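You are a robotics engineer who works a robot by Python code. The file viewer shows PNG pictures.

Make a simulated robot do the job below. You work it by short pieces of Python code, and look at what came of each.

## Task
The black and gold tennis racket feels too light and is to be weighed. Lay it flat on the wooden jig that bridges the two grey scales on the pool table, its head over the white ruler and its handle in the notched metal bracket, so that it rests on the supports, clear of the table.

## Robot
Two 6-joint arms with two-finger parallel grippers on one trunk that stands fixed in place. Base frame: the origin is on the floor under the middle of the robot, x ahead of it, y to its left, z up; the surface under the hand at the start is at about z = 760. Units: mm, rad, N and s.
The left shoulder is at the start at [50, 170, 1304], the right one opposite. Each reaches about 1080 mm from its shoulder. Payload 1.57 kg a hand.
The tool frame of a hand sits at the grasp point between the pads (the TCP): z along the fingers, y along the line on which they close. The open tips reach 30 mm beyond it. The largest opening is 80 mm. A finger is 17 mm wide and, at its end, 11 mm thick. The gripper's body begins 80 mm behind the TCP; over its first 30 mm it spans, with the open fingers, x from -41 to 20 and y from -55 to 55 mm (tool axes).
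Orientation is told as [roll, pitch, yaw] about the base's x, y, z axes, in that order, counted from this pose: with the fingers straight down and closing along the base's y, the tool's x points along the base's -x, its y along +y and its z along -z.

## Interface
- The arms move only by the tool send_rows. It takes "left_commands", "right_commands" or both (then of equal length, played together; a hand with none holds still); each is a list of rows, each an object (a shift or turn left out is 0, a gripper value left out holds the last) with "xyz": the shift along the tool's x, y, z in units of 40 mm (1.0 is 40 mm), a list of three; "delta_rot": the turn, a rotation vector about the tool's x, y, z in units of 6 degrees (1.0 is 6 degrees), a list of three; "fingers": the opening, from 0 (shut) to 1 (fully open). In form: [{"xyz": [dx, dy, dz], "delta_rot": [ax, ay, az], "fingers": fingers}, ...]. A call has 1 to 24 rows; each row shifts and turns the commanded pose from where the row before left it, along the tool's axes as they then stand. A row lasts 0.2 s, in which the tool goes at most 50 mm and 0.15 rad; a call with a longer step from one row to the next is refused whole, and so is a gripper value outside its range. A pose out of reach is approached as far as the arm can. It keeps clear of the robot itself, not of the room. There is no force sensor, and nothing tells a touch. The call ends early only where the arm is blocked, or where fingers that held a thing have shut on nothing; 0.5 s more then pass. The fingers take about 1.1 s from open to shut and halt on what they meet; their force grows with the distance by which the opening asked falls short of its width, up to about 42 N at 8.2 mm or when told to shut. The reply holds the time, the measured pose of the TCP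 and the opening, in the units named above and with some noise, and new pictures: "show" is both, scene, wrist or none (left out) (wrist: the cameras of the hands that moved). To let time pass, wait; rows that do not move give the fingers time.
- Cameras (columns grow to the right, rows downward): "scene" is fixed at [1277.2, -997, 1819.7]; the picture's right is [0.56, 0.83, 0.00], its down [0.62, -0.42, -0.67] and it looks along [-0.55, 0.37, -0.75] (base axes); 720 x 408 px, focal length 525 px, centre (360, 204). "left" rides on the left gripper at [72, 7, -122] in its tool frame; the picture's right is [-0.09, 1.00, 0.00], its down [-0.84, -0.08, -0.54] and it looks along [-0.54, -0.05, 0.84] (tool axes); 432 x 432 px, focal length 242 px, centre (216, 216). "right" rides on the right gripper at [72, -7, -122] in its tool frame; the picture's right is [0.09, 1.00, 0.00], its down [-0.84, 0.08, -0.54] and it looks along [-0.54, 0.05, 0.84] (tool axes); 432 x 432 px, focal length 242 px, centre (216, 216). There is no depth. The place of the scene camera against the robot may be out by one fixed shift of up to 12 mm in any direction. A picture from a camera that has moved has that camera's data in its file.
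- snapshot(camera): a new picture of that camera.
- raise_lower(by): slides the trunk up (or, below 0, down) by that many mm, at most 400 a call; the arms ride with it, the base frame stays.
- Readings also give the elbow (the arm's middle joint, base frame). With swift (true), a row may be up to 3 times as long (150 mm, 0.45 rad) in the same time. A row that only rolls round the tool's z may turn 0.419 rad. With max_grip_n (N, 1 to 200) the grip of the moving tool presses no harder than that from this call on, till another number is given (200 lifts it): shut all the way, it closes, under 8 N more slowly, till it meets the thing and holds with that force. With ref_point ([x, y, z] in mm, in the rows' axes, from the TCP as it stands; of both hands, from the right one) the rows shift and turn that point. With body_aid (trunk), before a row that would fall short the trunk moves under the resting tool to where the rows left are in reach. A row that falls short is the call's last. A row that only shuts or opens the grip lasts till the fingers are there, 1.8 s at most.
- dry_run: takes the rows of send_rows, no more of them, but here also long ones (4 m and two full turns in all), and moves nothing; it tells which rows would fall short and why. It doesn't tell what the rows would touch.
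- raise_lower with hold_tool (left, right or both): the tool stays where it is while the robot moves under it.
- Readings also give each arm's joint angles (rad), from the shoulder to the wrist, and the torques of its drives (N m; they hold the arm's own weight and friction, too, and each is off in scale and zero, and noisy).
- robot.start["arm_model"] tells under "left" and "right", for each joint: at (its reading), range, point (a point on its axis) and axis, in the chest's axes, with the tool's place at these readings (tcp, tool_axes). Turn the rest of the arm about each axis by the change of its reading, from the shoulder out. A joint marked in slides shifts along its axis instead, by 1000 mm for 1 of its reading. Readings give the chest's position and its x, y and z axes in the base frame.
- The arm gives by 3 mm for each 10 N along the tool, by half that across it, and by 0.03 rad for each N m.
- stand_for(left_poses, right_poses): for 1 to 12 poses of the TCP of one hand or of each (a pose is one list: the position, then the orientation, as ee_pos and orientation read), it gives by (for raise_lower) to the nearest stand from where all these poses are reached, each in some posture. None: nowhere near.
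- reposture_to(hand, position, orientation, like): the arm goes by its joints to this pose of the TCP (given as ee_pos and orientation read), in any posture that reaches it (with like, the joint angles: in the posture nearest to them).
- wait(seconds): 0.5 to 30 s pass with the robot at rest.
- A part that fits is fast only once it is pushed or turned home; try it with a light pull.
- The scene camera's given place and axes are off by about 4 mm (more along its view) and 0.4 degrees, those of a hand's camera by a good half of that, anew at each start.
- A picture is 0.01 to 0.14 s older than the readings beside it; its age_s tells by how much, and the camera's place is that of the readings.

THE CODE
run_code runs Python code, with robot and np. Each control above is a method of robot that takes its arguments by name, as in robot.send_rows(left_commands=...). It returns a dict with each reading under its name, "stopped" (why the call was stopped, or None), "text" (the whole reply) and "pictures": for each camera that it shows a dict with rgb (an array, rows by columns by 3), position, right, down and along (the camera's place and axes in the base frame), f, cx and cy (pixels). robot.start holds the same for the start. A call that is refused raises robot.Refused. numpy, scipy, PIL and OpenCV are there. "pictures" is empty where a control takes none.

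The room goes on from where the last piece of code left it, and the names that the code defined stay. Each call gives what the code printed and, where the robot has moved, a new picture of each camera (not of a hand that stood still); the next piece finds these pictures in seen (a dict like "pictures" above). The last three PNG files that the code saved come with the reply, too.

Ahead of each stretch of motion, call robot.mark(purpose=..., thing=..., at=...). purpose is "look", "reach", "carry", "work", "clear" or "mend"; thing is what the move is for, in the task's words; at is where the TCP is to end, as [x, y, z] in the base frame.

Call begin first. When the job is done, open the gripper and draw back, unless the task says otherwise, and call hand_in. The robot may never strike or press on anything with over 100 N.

Request:
begin()

```text
The code runs in /workdir/runs/start0.
time: 0.0
left_ee_pos: [793.7, 169.0, 1082.9]
left_orientation: [0.0, -0.001, 0.0]
left_width: 80.0
left_joint angles: [0.0, 0.0, 0.155, 0.187, 0.0, -1.571, 0.0]
left_joint torques: [0.02, 0.06, 0.08, 0.26, 0.02, -0.02, 0.0]
left_elbow: [692.9, 170.7, 1303.4]
right_ee_pos: [464.4, -593.3, 1082.8]
right_orientation: [0.0, -0.002, 0.0]
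right_width: 80.1
right_joint angles: [0.796, 0.0, 0.096, 0.096, 0.002, -1.569, -0.796]
right_joint torques: [-0.02, -0.06, -0.05, -0.12, -0.02, 0.0, 0.02]
right_elbow: [392.6, -520.4, 1306.4]
trunk travel left (down, up): [-809.0, 161.0]
chest position: [0.9, -0.5, 1303.1]
chest axes: [[1.0, -0.0002, -0.0005], [0.0002, 1.0, 0.0006], [0.0005, -0.0006, 1.0]]
at 0 s; pictures: scene, right, left
```

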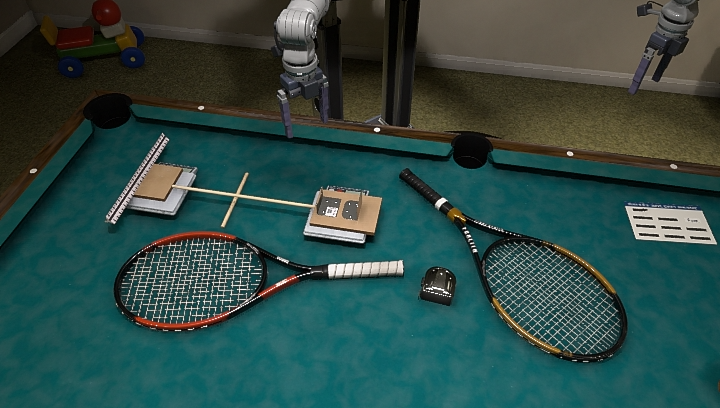

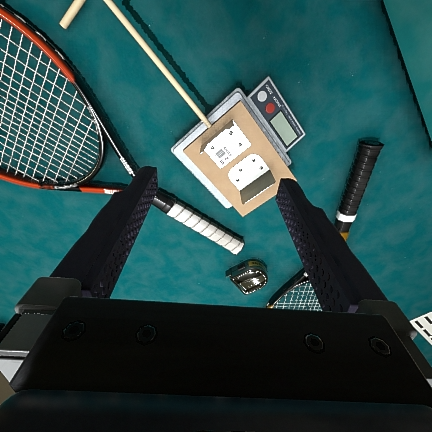

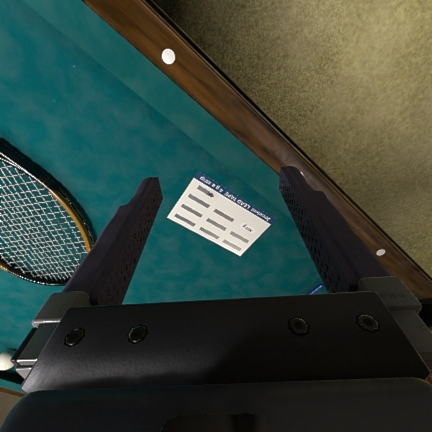

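```python
from PIL import Image
import json
S=robot.start
print(S.keys())
for k,p in S['pictures'].items():
    print(k,{a:b for a,b in p.items() if a!='rgb'})
print(S['arm_model'])
def crop(p,box,scale,name):
    im=Image.fromarray(np.asarray(p['rgb']).astype(np.uint8)).crop(box)
    im=im.resize((im.width*scale,im.height*scale),Image.LANCZOS); im.save(name)
P0=S['pictures']
crop(P0['scene'],(80,110,420,270),4,'a.png')
crop(P0['scene'],(380,150,660,380),4,'b.png')
crop(P0['right'],(150,60,330,240),6,'c.png')
```

```text
dict_keys(['stopped', 'text', 'time', 'left_ee_pos', 'left_orientation', 'left_width', 'left_joint angles', 'left_joint torques', 'left_elbow', 'right_ee_pos', 'right_orientation', 'right_width', 'right_joint angles', 'right_joint torques', 'right_elbow', 'trunk travel left (down, up)', 'chest position', 'chest axes', 'pictures', 'arm_model'])
scene {'position': array([1277.2, -997. , 1819.7]), 'right': array([0.5607, 0.828 , 0.    ]), 'down': array([ 0.6174, -0.4181, -0.6663]), 'along': array([-0.5517,  0.3736, -0.7457]), 'f': 524.9, 'cx': 360.0, 'cy': 204.0, 'age_s': 0.128}
right {'position': array([ 392.3, -599.8, 1204.9]), 'right': array([-9.210e-02,  9.957e-01, -5.000e-04]), 'down': array([0.8363, 0.0775, 0.5428]), 'along': array([ 0.5405,  0.0495, -0.8399]), 'f': 242.5, 'cx': 216.0, 'cy': 216.0, 'age_s': 0.02}
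left {'position': array([ 720.3,  174. , 1205.5]), 'right': array([9.080e-02, 9.958e-01, 5.000e-04]), 'down': array([ 0.8366, -0.0765,  0.5425]), 'along': array([ 0.5402, -0.0489, -0.8401]), 'f': 242.5, 'cx': 216.0, 'cy': 216.0, 'age_s': 0.044}
{'left': {'at': [0.0, 0.0, 0.15499, 0.18762, 0.0, -1.5708, 0.0], 'range': [[-1.8675, 1.8675], [0.0, 0.0], [0.0, 0.24435], [0.0, 0.24435], [-2.86234, 2.86234], [-2.00713, 2.00713], [-3.00197, 3.00197]], 'point': [[49.4, 170.7, -109.4], [49.3, 170.8, 0.6], [484.3, 170.8, 0.8], [691.9, 170.8, 0.9], [691.9, 170.8, 0.9], [791.9, 170.8, 1.0], [791.9, 170.7, -64.0]], 'axis': [[-0.0005, 0.0006, 1.0], [0.0, 0.0, 0.0], [1.0, 0.0, 0.0005], [1.0, 0.0, 0.0005], [-1.0, 0.0, -0.0005], [0.0, -1.0, 0.0005], [-0.0005, 0.0005, 1.0]], 'slides': [False, False, True, True, False, False, False], 'tcp': [792.0, 170.6, -219.0], 'tool_axes': [[-1.0, 0.0, -0.0005], [0.0, 1.0, -0.0005], [0.0005, -0.0005, -1.0]]}, 'right': {'at': [0.79587, 0.0, 0.09529, 0.09529, 0.00105, -1.56905, -0.79657], 'range': [[-1.8675, 1.8675], [0.0, 0.0], [0.0, 0.24435], [0.0, 0.24435], [-2.86234, 2.86234], [-2.00713, 2.00713], [-3.00197, 3.00197]], 'point': [[49.4, -169.3, -109.2], [49.3, -169.2, 0.8], [311.9, -437.4, 1.1], [392.6, -519.7, 1.2], [392.6, -519.7, 1.2], [462.6, -591.2, 1.3], [462.7, -591.3, -63.7]], 'axis': [[0.0005, -0.0006, -1.0], [0.0, 0.0, 0.0], [0.6997, -0.7144, 0.0008], [0.6997, -0.7144, 0.0008], [0.6997, -0.7144, 0.0008], [-0.7144, -0.6997, -0.001], [0.0025, -0.0011, -1.0]], 'slides': [False, False, True, True, False, False, False], 'tcp': [463.1, -591.4, -218.7], 'tool_axes': [[-1.0, -0.0007, -0.0025], [-0.0007, 1.0, -0.0011], [0.0025, -0.0011, -1.0]]}}
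at 0 s; pictures: a.png, b.png, c.png
```

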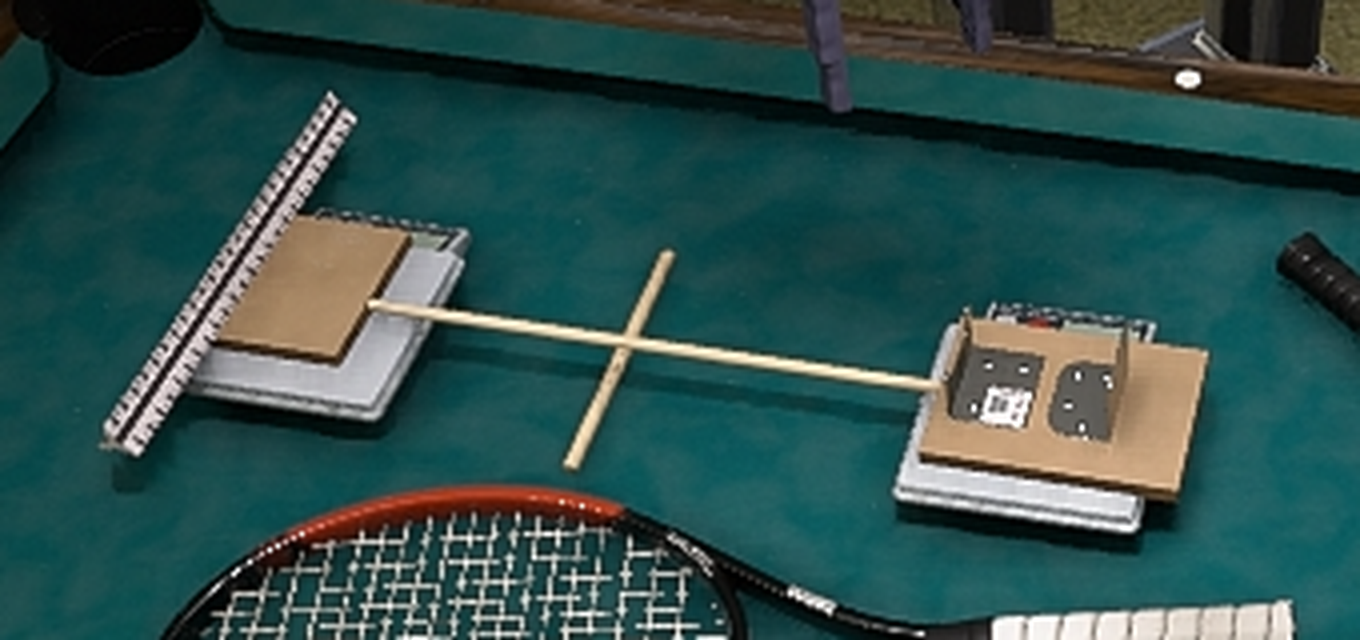

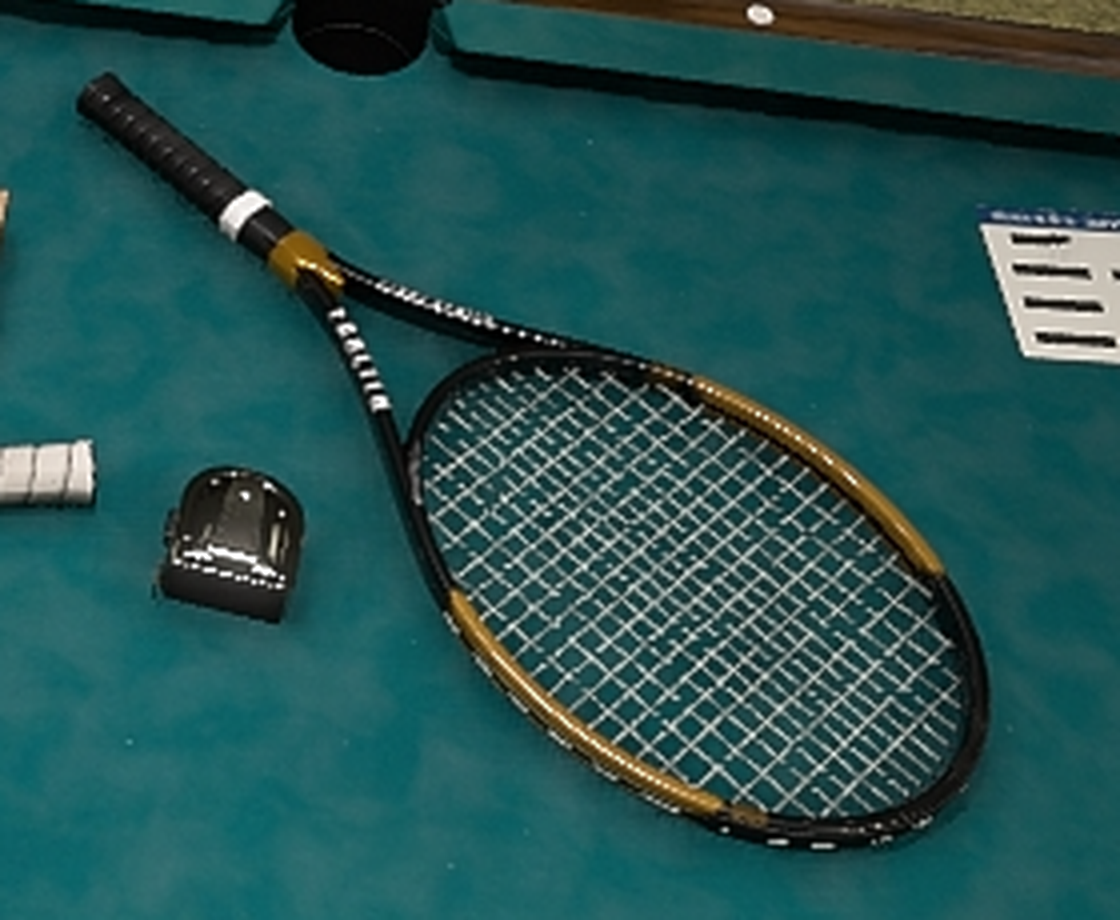

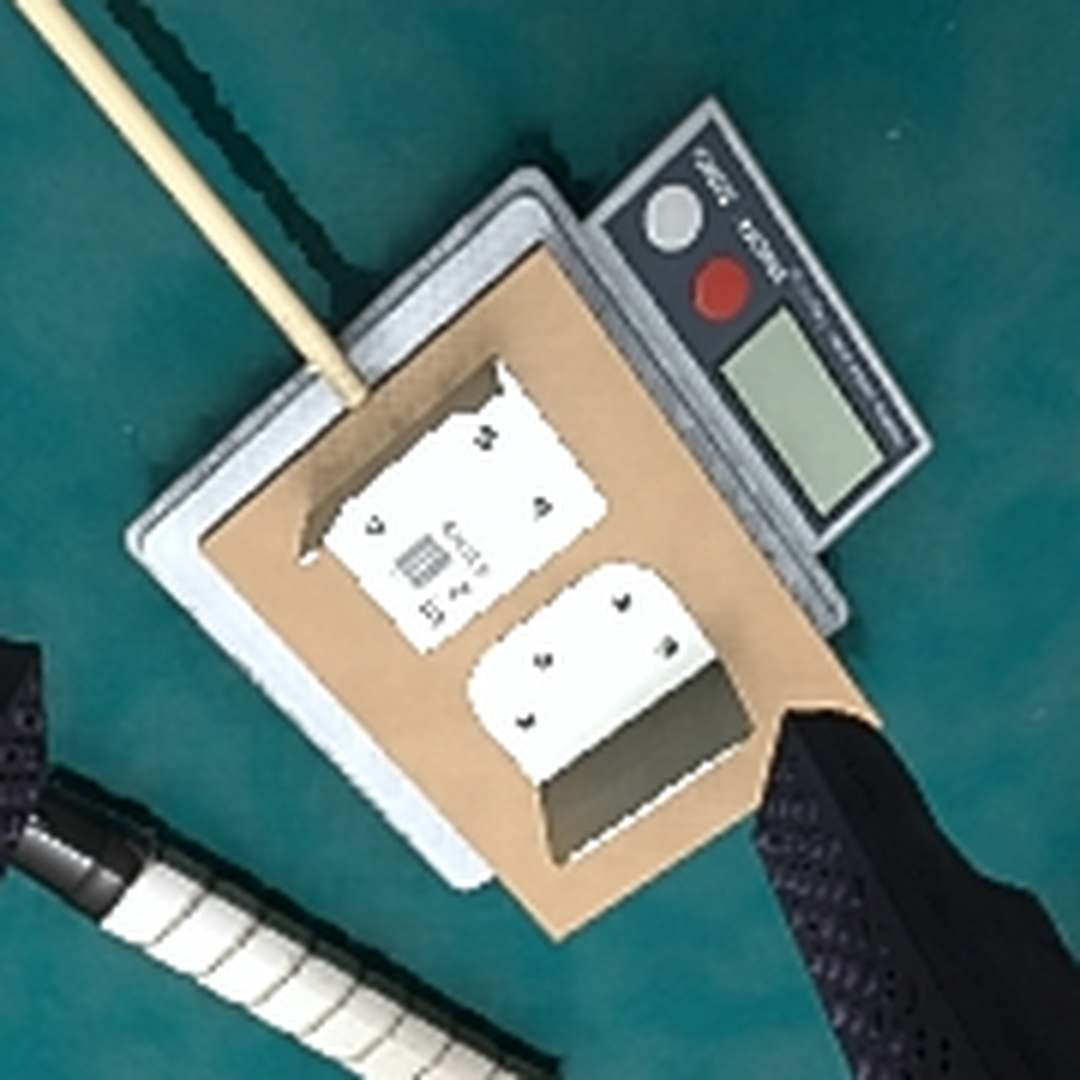

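```python
def avg(cam,n=8):
    ims=[];p=None
    for i in range(n):
        r=robot.snapshot(camera=cam); p=r['pictures'][cam]; ims.append(np.asarray(p['rgb']).astype(float))
    q=dict(p); q['rgb']=np.mean(ims,0); 
    return q,ims
A={}
for c in ['scene','right','left']:
    A[c],ims=avg(c,6); print(c,np.std(ims,0).mean(),A[c]['position'],A[c]['along'])
def ray(p,u,v):
    d=np.array(p['along'])+np.array(p['right'])*(u-p['cx'])/p['f']+np.array(p['down'])*(v-p['cy'])/p['f']
    return np.array(p['position'],float),d/np.linalg.norm(d)
def onz(p,u,v,z):
    o,d=ray(p,u,v); return o+d*(z-o[2])/d[2]
def proj(p,X):
    q=np.array(X,float)-p['position']; zz=q@np.array(p['along'])
    return np.array([p['cx']+p['f']*(q@np.array(p['right']))/zz,p['cy']+p['f']*(q@np.array(p['down']))/zz])
def tri(obs):
    M=np.zeros((3,3));b=np.zeros(3)
    for p,u,v in obs:
        o,d=ray(p,u,v);N=np.eye(3)-np.outer(d,d);M+=N;b+=N@o
    X=np.linalg.solve(M,b)
    return X,[np.round(proj(p,X)-[u,v],1) for p,u,v in obs]
crop(A['scene'],(290,170,400,255),12,'a.png')
crop(A['scene'],(95,120,215,235),9,'b.png')
crop(A['right'],(0,0,432,432),3,'c.png')
```

```text
scene 0.6598014280850566 [1277.2 -997.  1819.7] [-0.5517  0.3736 -0.7457]
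right 2.3146113659005545 [ 392.3 -599.8 1204.9] [ 0.5405  0.0495 -0.8399]
left 1.9193462821317226 [ 720.3  174.  1205.5] [ 0.5402 -0.0489 -0.8401]
at 0 s; pictures: a.png, b.png, c.png
```

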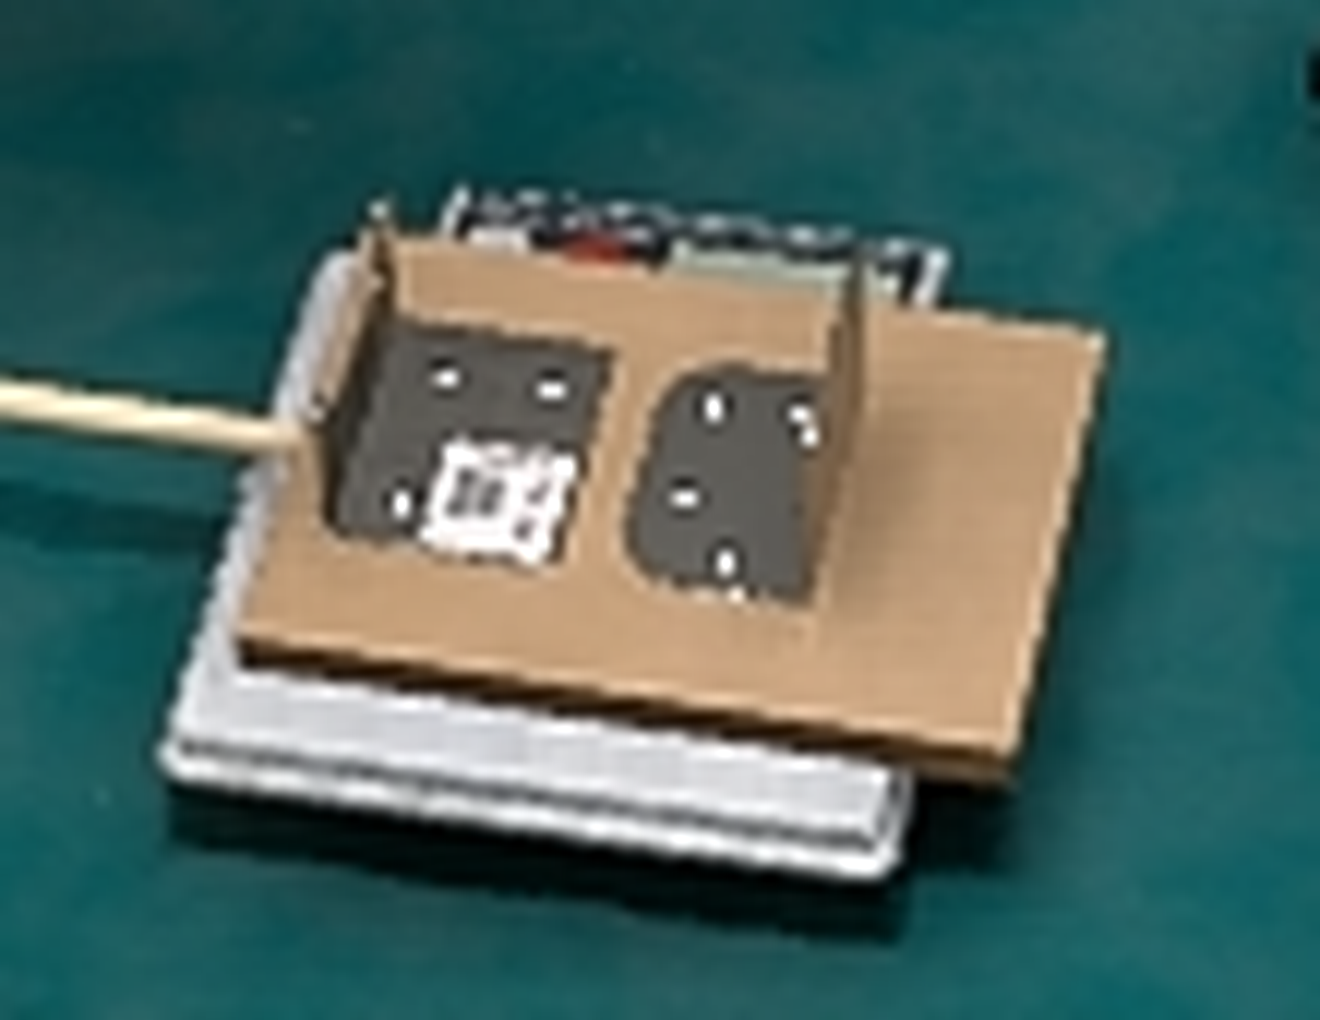

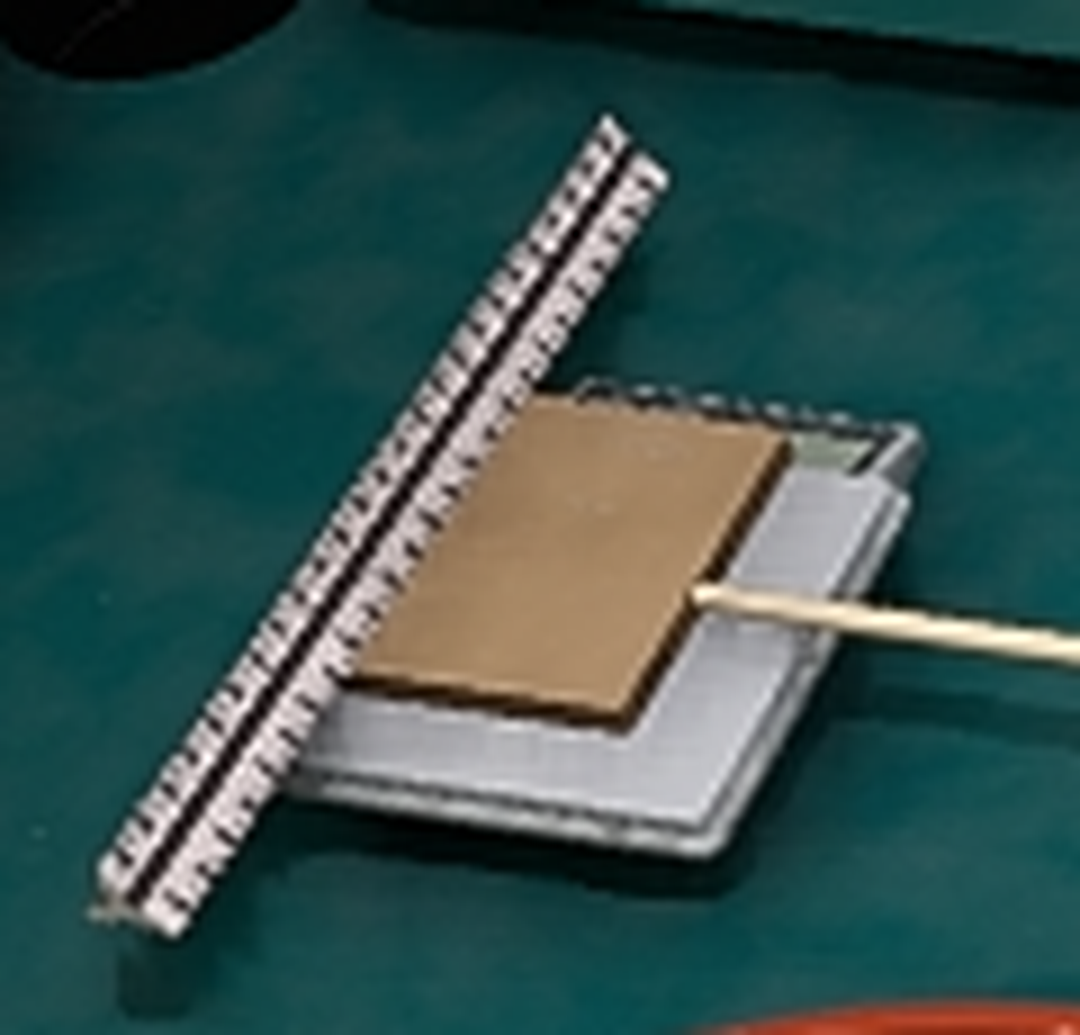

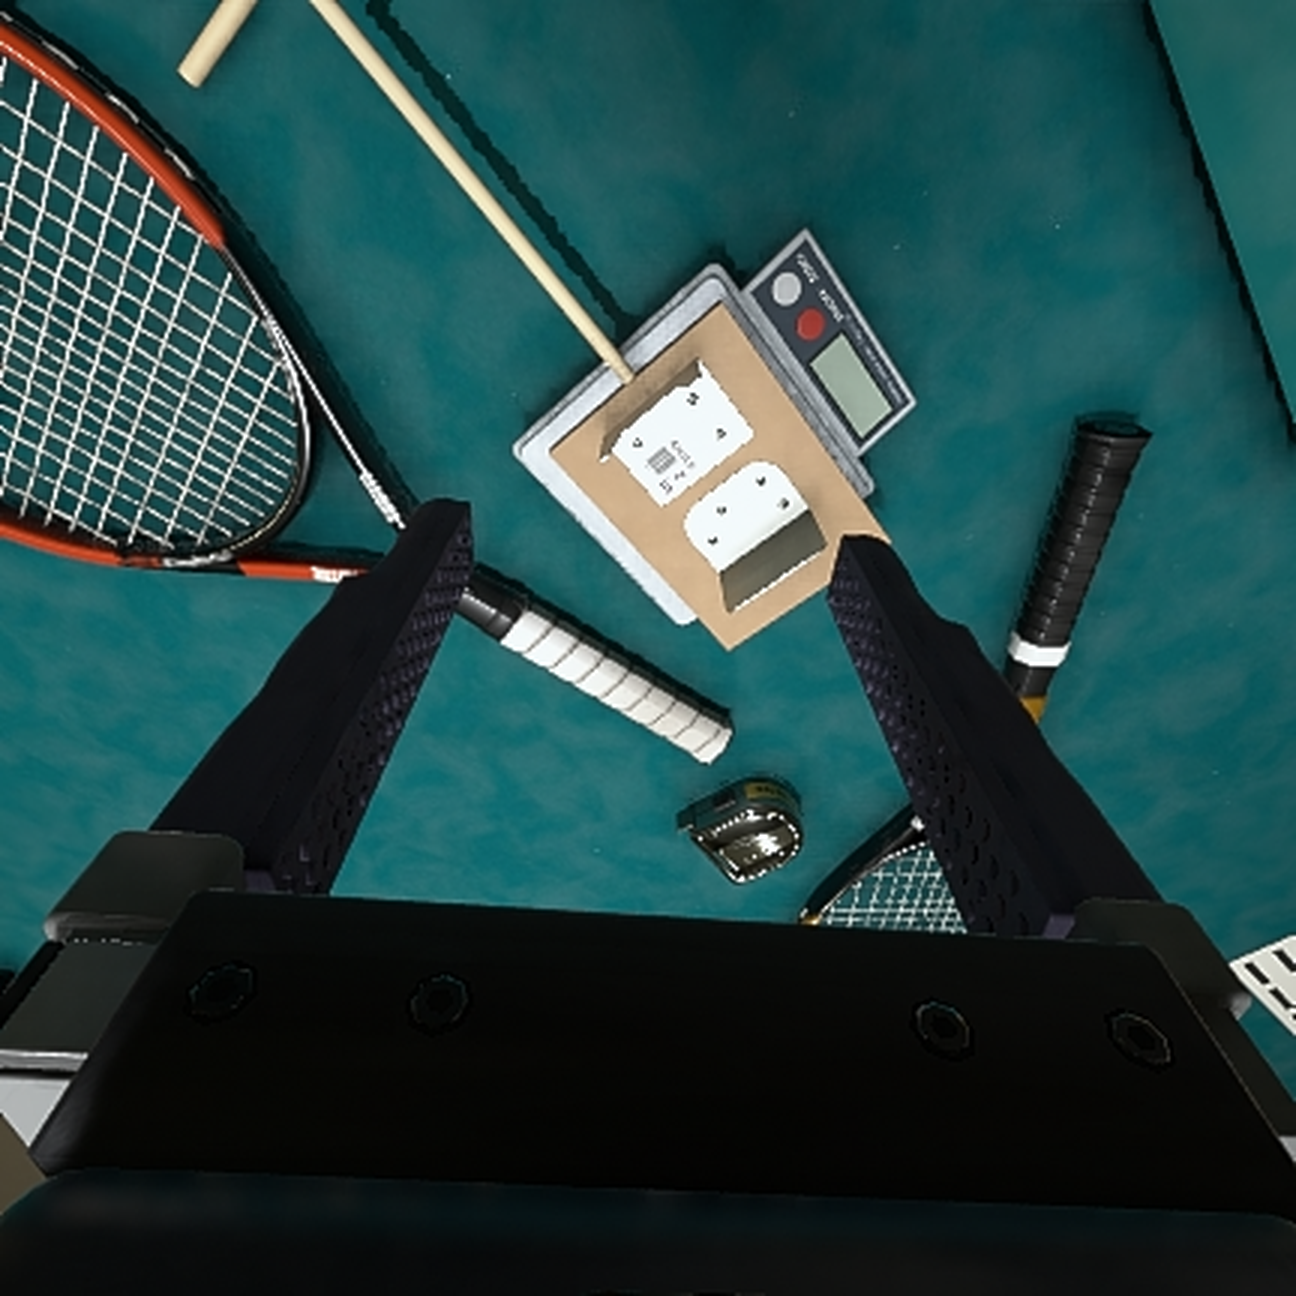

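```python
np.set_printoptions(suppress=True,precision=1)
sa=lambda x,y:(A['scene'],290+x/12,170+y/12)
rc=lambda x,y:(A['right'],150+x/6,60+y/6)
r3=lambda x,y:(A['right'],x/3,y/3)
F={'board nl':[sa(238,632),rc(200,545)],'board nr':[sa(1017,750),rc(558,942)],'board fr':[sa(1105,335),rc(885,725)],'board fl':[sa(370,232),rc(545,243)],
's1':[sa(446,377),rc(486,437)],'s2':[sa(552,389),rc(541,507)],'s3':[sa(402,503),rc(375,524)],'s4':[sa(713,407),rc(622,602)],'s5':[sa(684,497),rc(543,660)],'s6':[sa(726,562),rc(526,720)],
'notch far tip':[sa(382,205),rc(500,360)],'notch near tip':[sa(316,405),rc(303,562)],
'stop far top':[sa(860,255),rc(755,733)],'stop near base':[sa(812,605),rc(540,785)],
'disp fl':[sa(460,188),rc(711,95)],'disp fr':[sa(945,248),rc(935,443)],
'cross end':[(A['scene'],222.75,226.5),r3(190,78)],
'butt':[(A['scene'],403.75,173),r3(1115,428)],
'whitering':[(A['scene'],380+245/4,150+212/4),r3(1038,655)],
}
for k,o in F.items(): print(k,*tri(o))
crop(A['right'],(310,120,410,260),8,'a.png')
crop(A['scene'],(390,160,510,270),10,'b.png')
crop(A['left'],(0,120,300,320),4,'c.png')
```

```text
board nl [ 520.6 -637.8  823.3] [array([-1.2,  0.2]), array([1.8, 0.9])]
board nr [ 636.8 -523.5  823.1] [array([-1.1,  0.6]), array([1.5, 0.7])]
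board fr [ 554.6 -441.8  822.8] [array([-0.9,  0.6]), array([1.5, 0.6])]
board fl [ 439.5 -556.9  823.4] [array([-1.2,  0.4]), array([2. , 1.1])]
s1 [ 485.5 -565.6  823.8] [array([-1.1,  0.4]), array([1.7, 0.9])]
s2 [ 501.7 -549.   824.4] [array([-1.1,  0.4]), array([1.7, 0.8])]
s3 [ 510.4 -591.9  823.9] [array([-1.2,  0.3]), array([1.7, 0.9])]
s4 [ 525.2 -523.4  824.1] [array([-1. ,  0.5]), array([1.6, 0.7])]
s5 [ 543.4 -542.6  825. ] [array([-1. ,  0.5]), array([1.5, 0.7])]
s6 [ 562.3 -544.5  823.7] [array([-1. ,  0.5]), array([1.5, 0.7])]
notch far tip [ 461.  -566.   855.4] [array([-1.6,  0.5]), array([2.7, 1.4])]
notch near tip [ 508.8 -608.9  864. ] [array([-1.2,  0.3]), array([1.8, 1. ])]
stop far top [ 540.3 -494.1  867.9] [array([-0.4,  0.2]), array([0.6, 0.2])]
stop near base [ 582.4 -537.1  824.2] [array([-1.2,  0.6]), array([1.7, 0.8])]
disp fl [ 406.9 -516.1  784.7] [array([-1.2,  0.5]), array([2.1, 1.1])]
disp fr [ 484.7 -435.2  784.1] [array([-1. ,  0.7]), array([1.9, 0.6])]
cross end [ 374.5 -811.6  781.5] [array([-0.7, -0.2]), array([1.6, 1.3])]
butt [ 487.7 -318.8  787.6] [array([-1.,  1.]), array([2.4, 0.5])]
whitering [ 637.6 -310.   796.3] [array([-0.9,  0.9]), array([1.7, 0.6])]
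at 0 s; pictures: a.png, b.png, c.png
```

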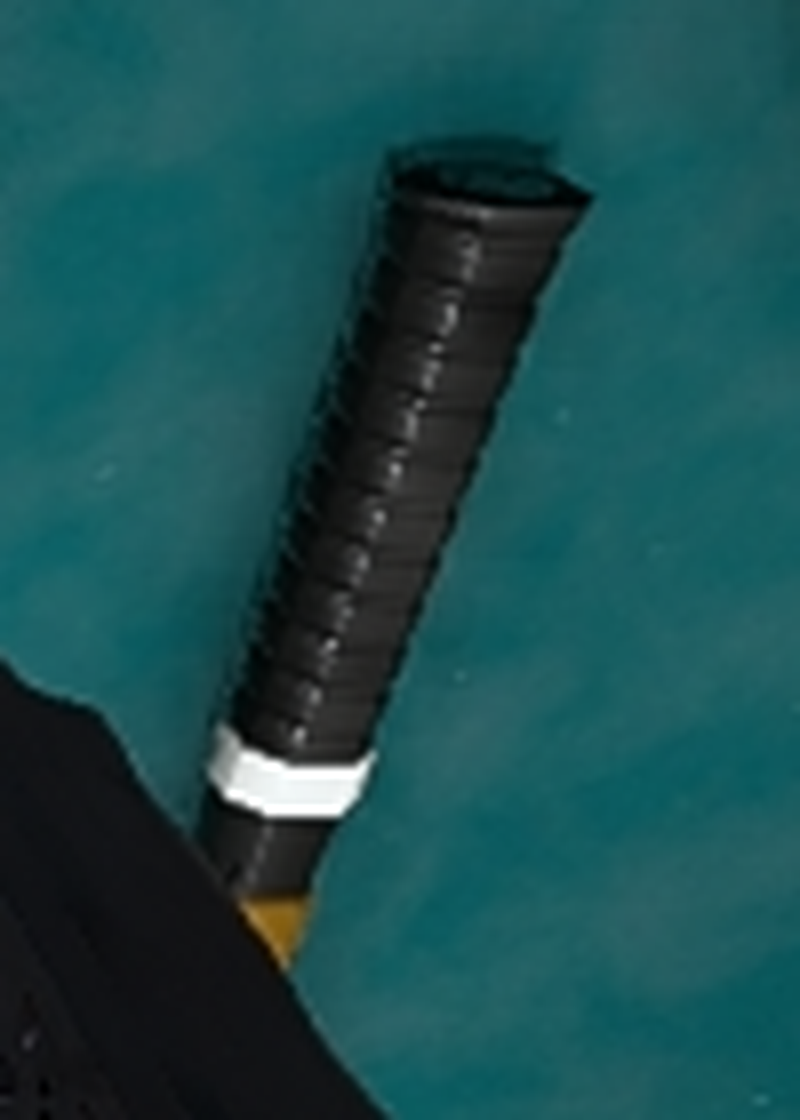

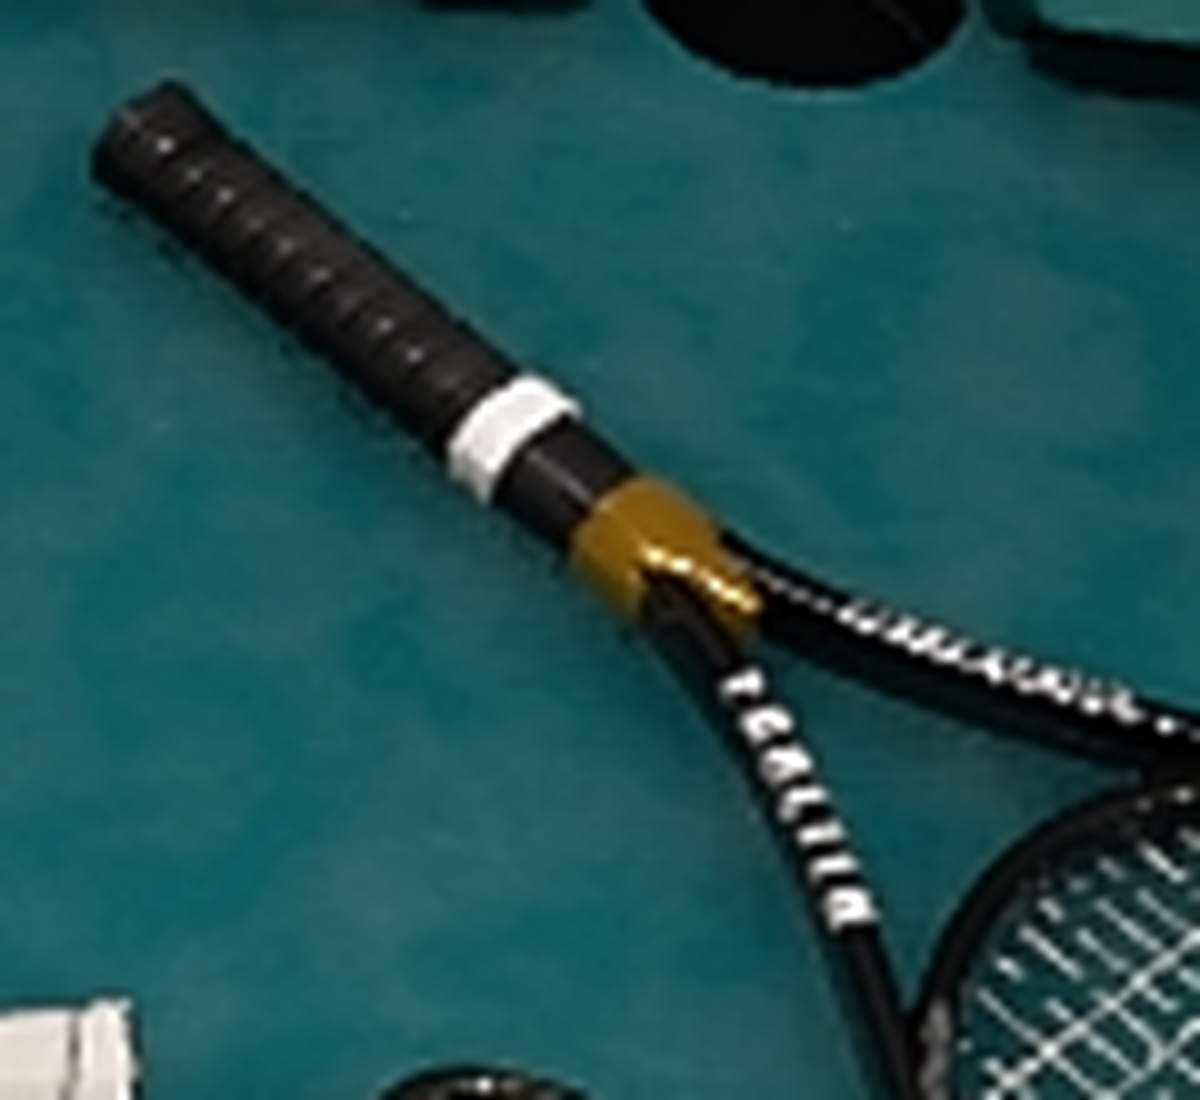

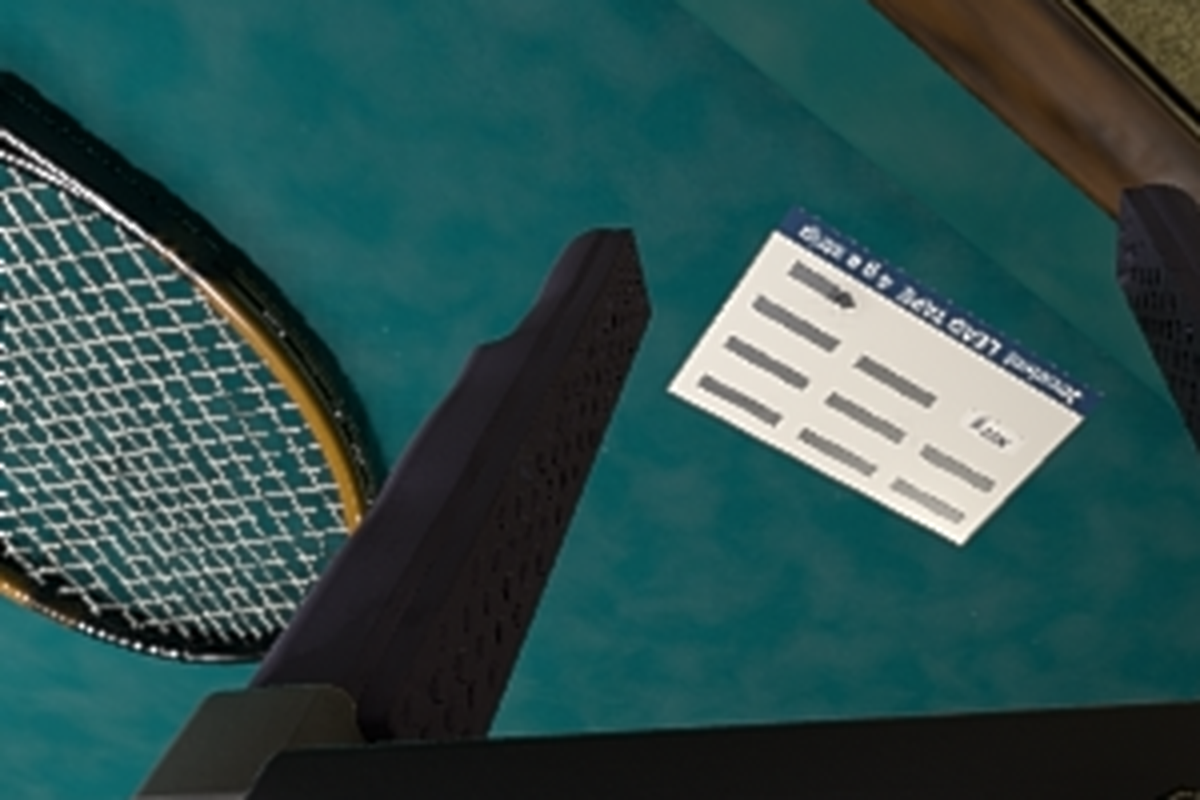

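```python
import cv2
def topview(p,org,ang,xr,yr,z,s,name,grid=50):
    ex=np.array([np.cos(ang),np.sin(ang),0]);ey=np.array([-np.sin(ang),np.cos(ang),0])
    xs=np.arange(xr[0],xr[1],1/s)+.5/s;ys=np.arange(yr[1],yr[0],-1/s)-.5/s
    X=np.array([org[0],org[1],z])+xs[None,:,None]*ex+ys[:,None,None]*ey
    q=X-p['position'];zz=q@p['along'];u=p['cx']+p['f']*(q@p['right'])/zz;v=p['cy']+p['f']*(q@p['down'])/zz
    im=cv2.remap(np.asarray(p['rgb']).astype(np.float32),(u-.5).astype(np.float32),(v-.5).astype(np.float32),cv2.INTER_CUBIC).clip(0,255).astype(np.uint8).copy()
    if grid:
        ov=im.copy()
        for g in np.arange(np.ceil(xr[0]/grid)*grid,xr[1],grid):
            c=int((g-xr[0])*s);cv2.line(ov,(c,0),(c,im.shape[0]),(255,255,0),1);cv2.putText(im,str(int(g)),(c+2,12),0,.4,(255,255,255));cv2.putText(ov,str(int(g)),(c+2,12),0,.4,(255,255,255))
        for g in np.arange(np.ceil(yr[0]/grid)*grid,yr[1],grid):
            c=int((yr[1]-g)*s);cv2.line(ov,(0,c),(im.shape[1],c),(255,255,0),1);cv2.putText(im,str(int(g)),(2,c-2),0,.4,(255,255,255));cv2.putText(ov,str(int(g)),(2,c-2),0,.4,(255,255,255))
        im=cv2.addWeighted(im,.65,ov,.35,0)
    if name: Image.fromarray(im).save(name)
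    return im
topview(A['scene'],(487,-319),np.radians(3),(-30,720),(-170,170),783,2,'a.png')
crop(A['scene'],(260,50,350,150),10,'b.png')
crop(A['scene'],(610,10,720,110),10,'c.png')
```

```text
at 0 s; pictures: a.png, b.png, c.png
```

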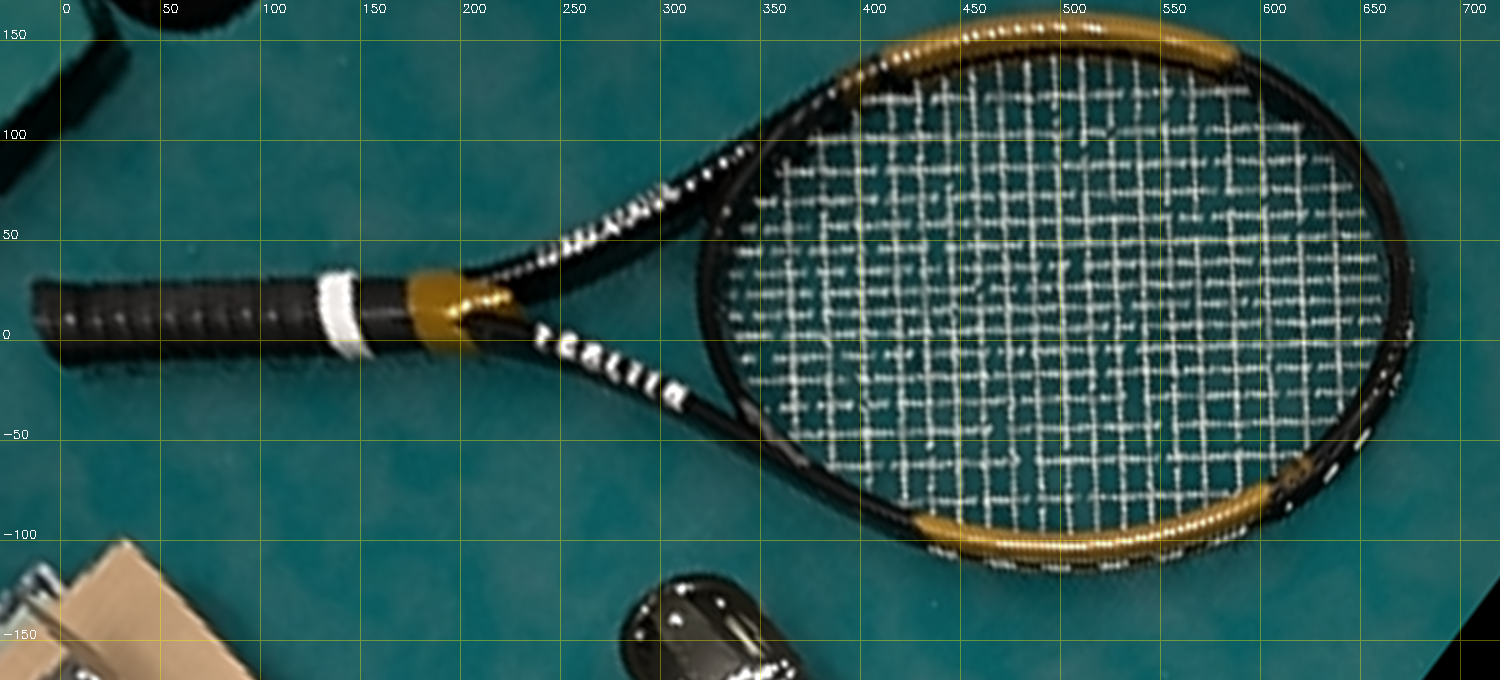

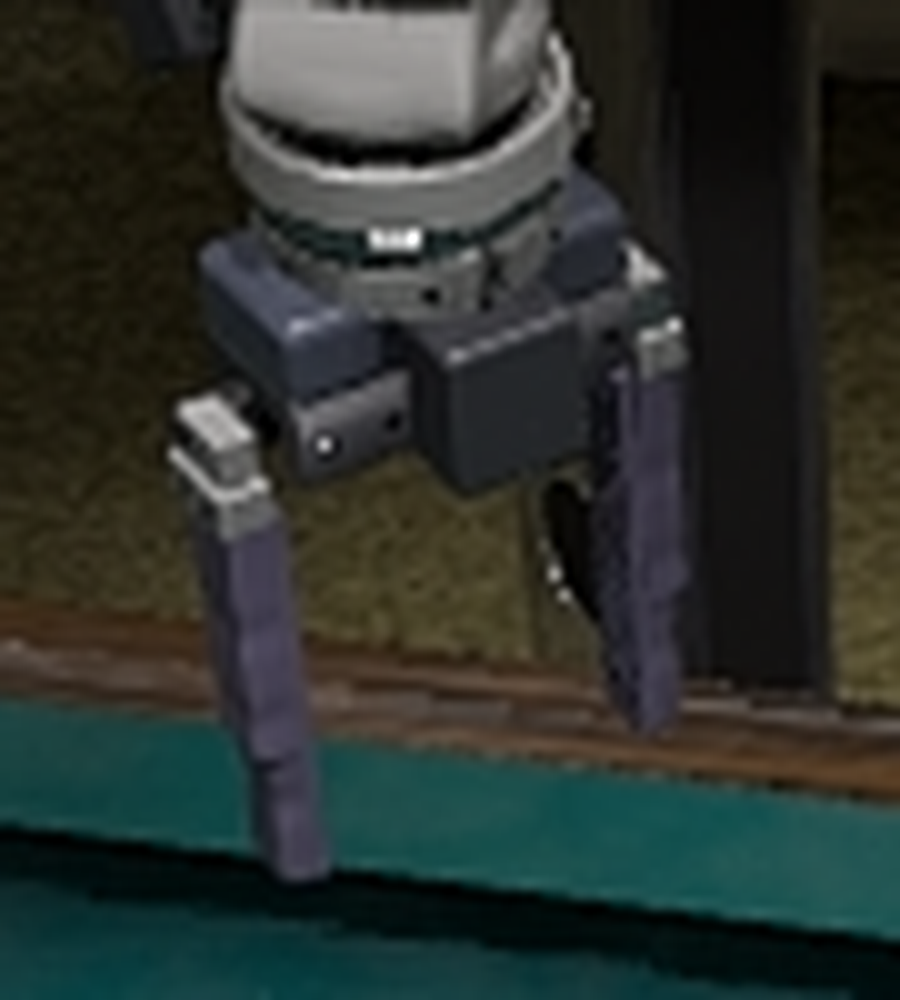

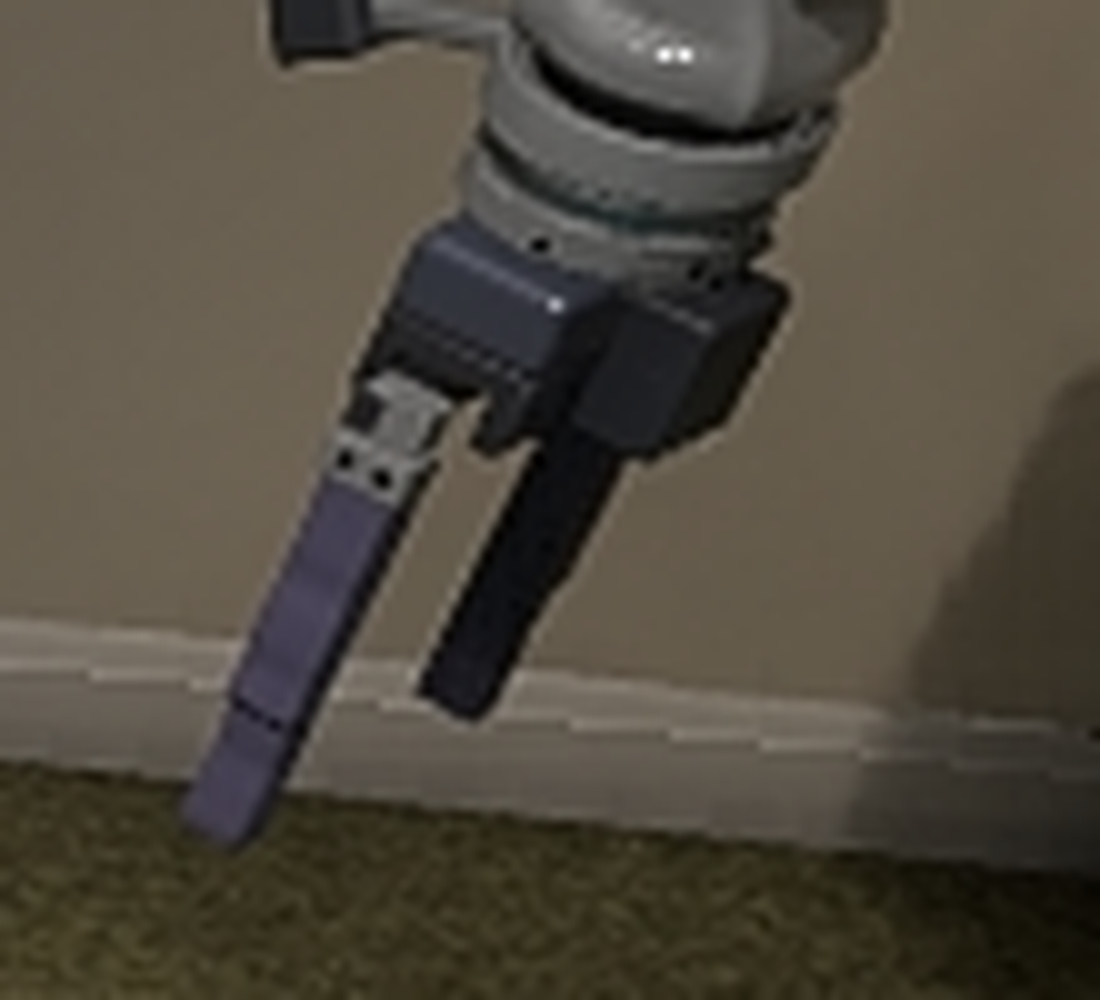

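```python
for X,uv in [((472.9,-638.8,1052.8),(290.8,138.0)),((472.9,-547.8,1052.8),(326,123)),((793.7,118,1052.9),(630.5,93.8)),((793.7,209,1052.9),(654,80.8))]:
    print(proj(A['scene'],X)-uv)
crop(A['scene'],(555,140,720,255),8,'a.png')
crop(A['left'],(150,160,290,270),8,'b.png')
crop(A['right'],(190,105,285,215),11,'c.png')
print(proj(A['scene'],onz(A['left'],168.5,56.5,805)),proj(A['scene'],onz(A['left'],381,252,805)))
```

```text
[-1.3  4.2]
[-1.1  4.1]
[2.2 4.1]
[2.2 4.4]
[571.9 155.8] [784.5 182.8]
at 0 s; pictures: a.png, b.png, c.png
```

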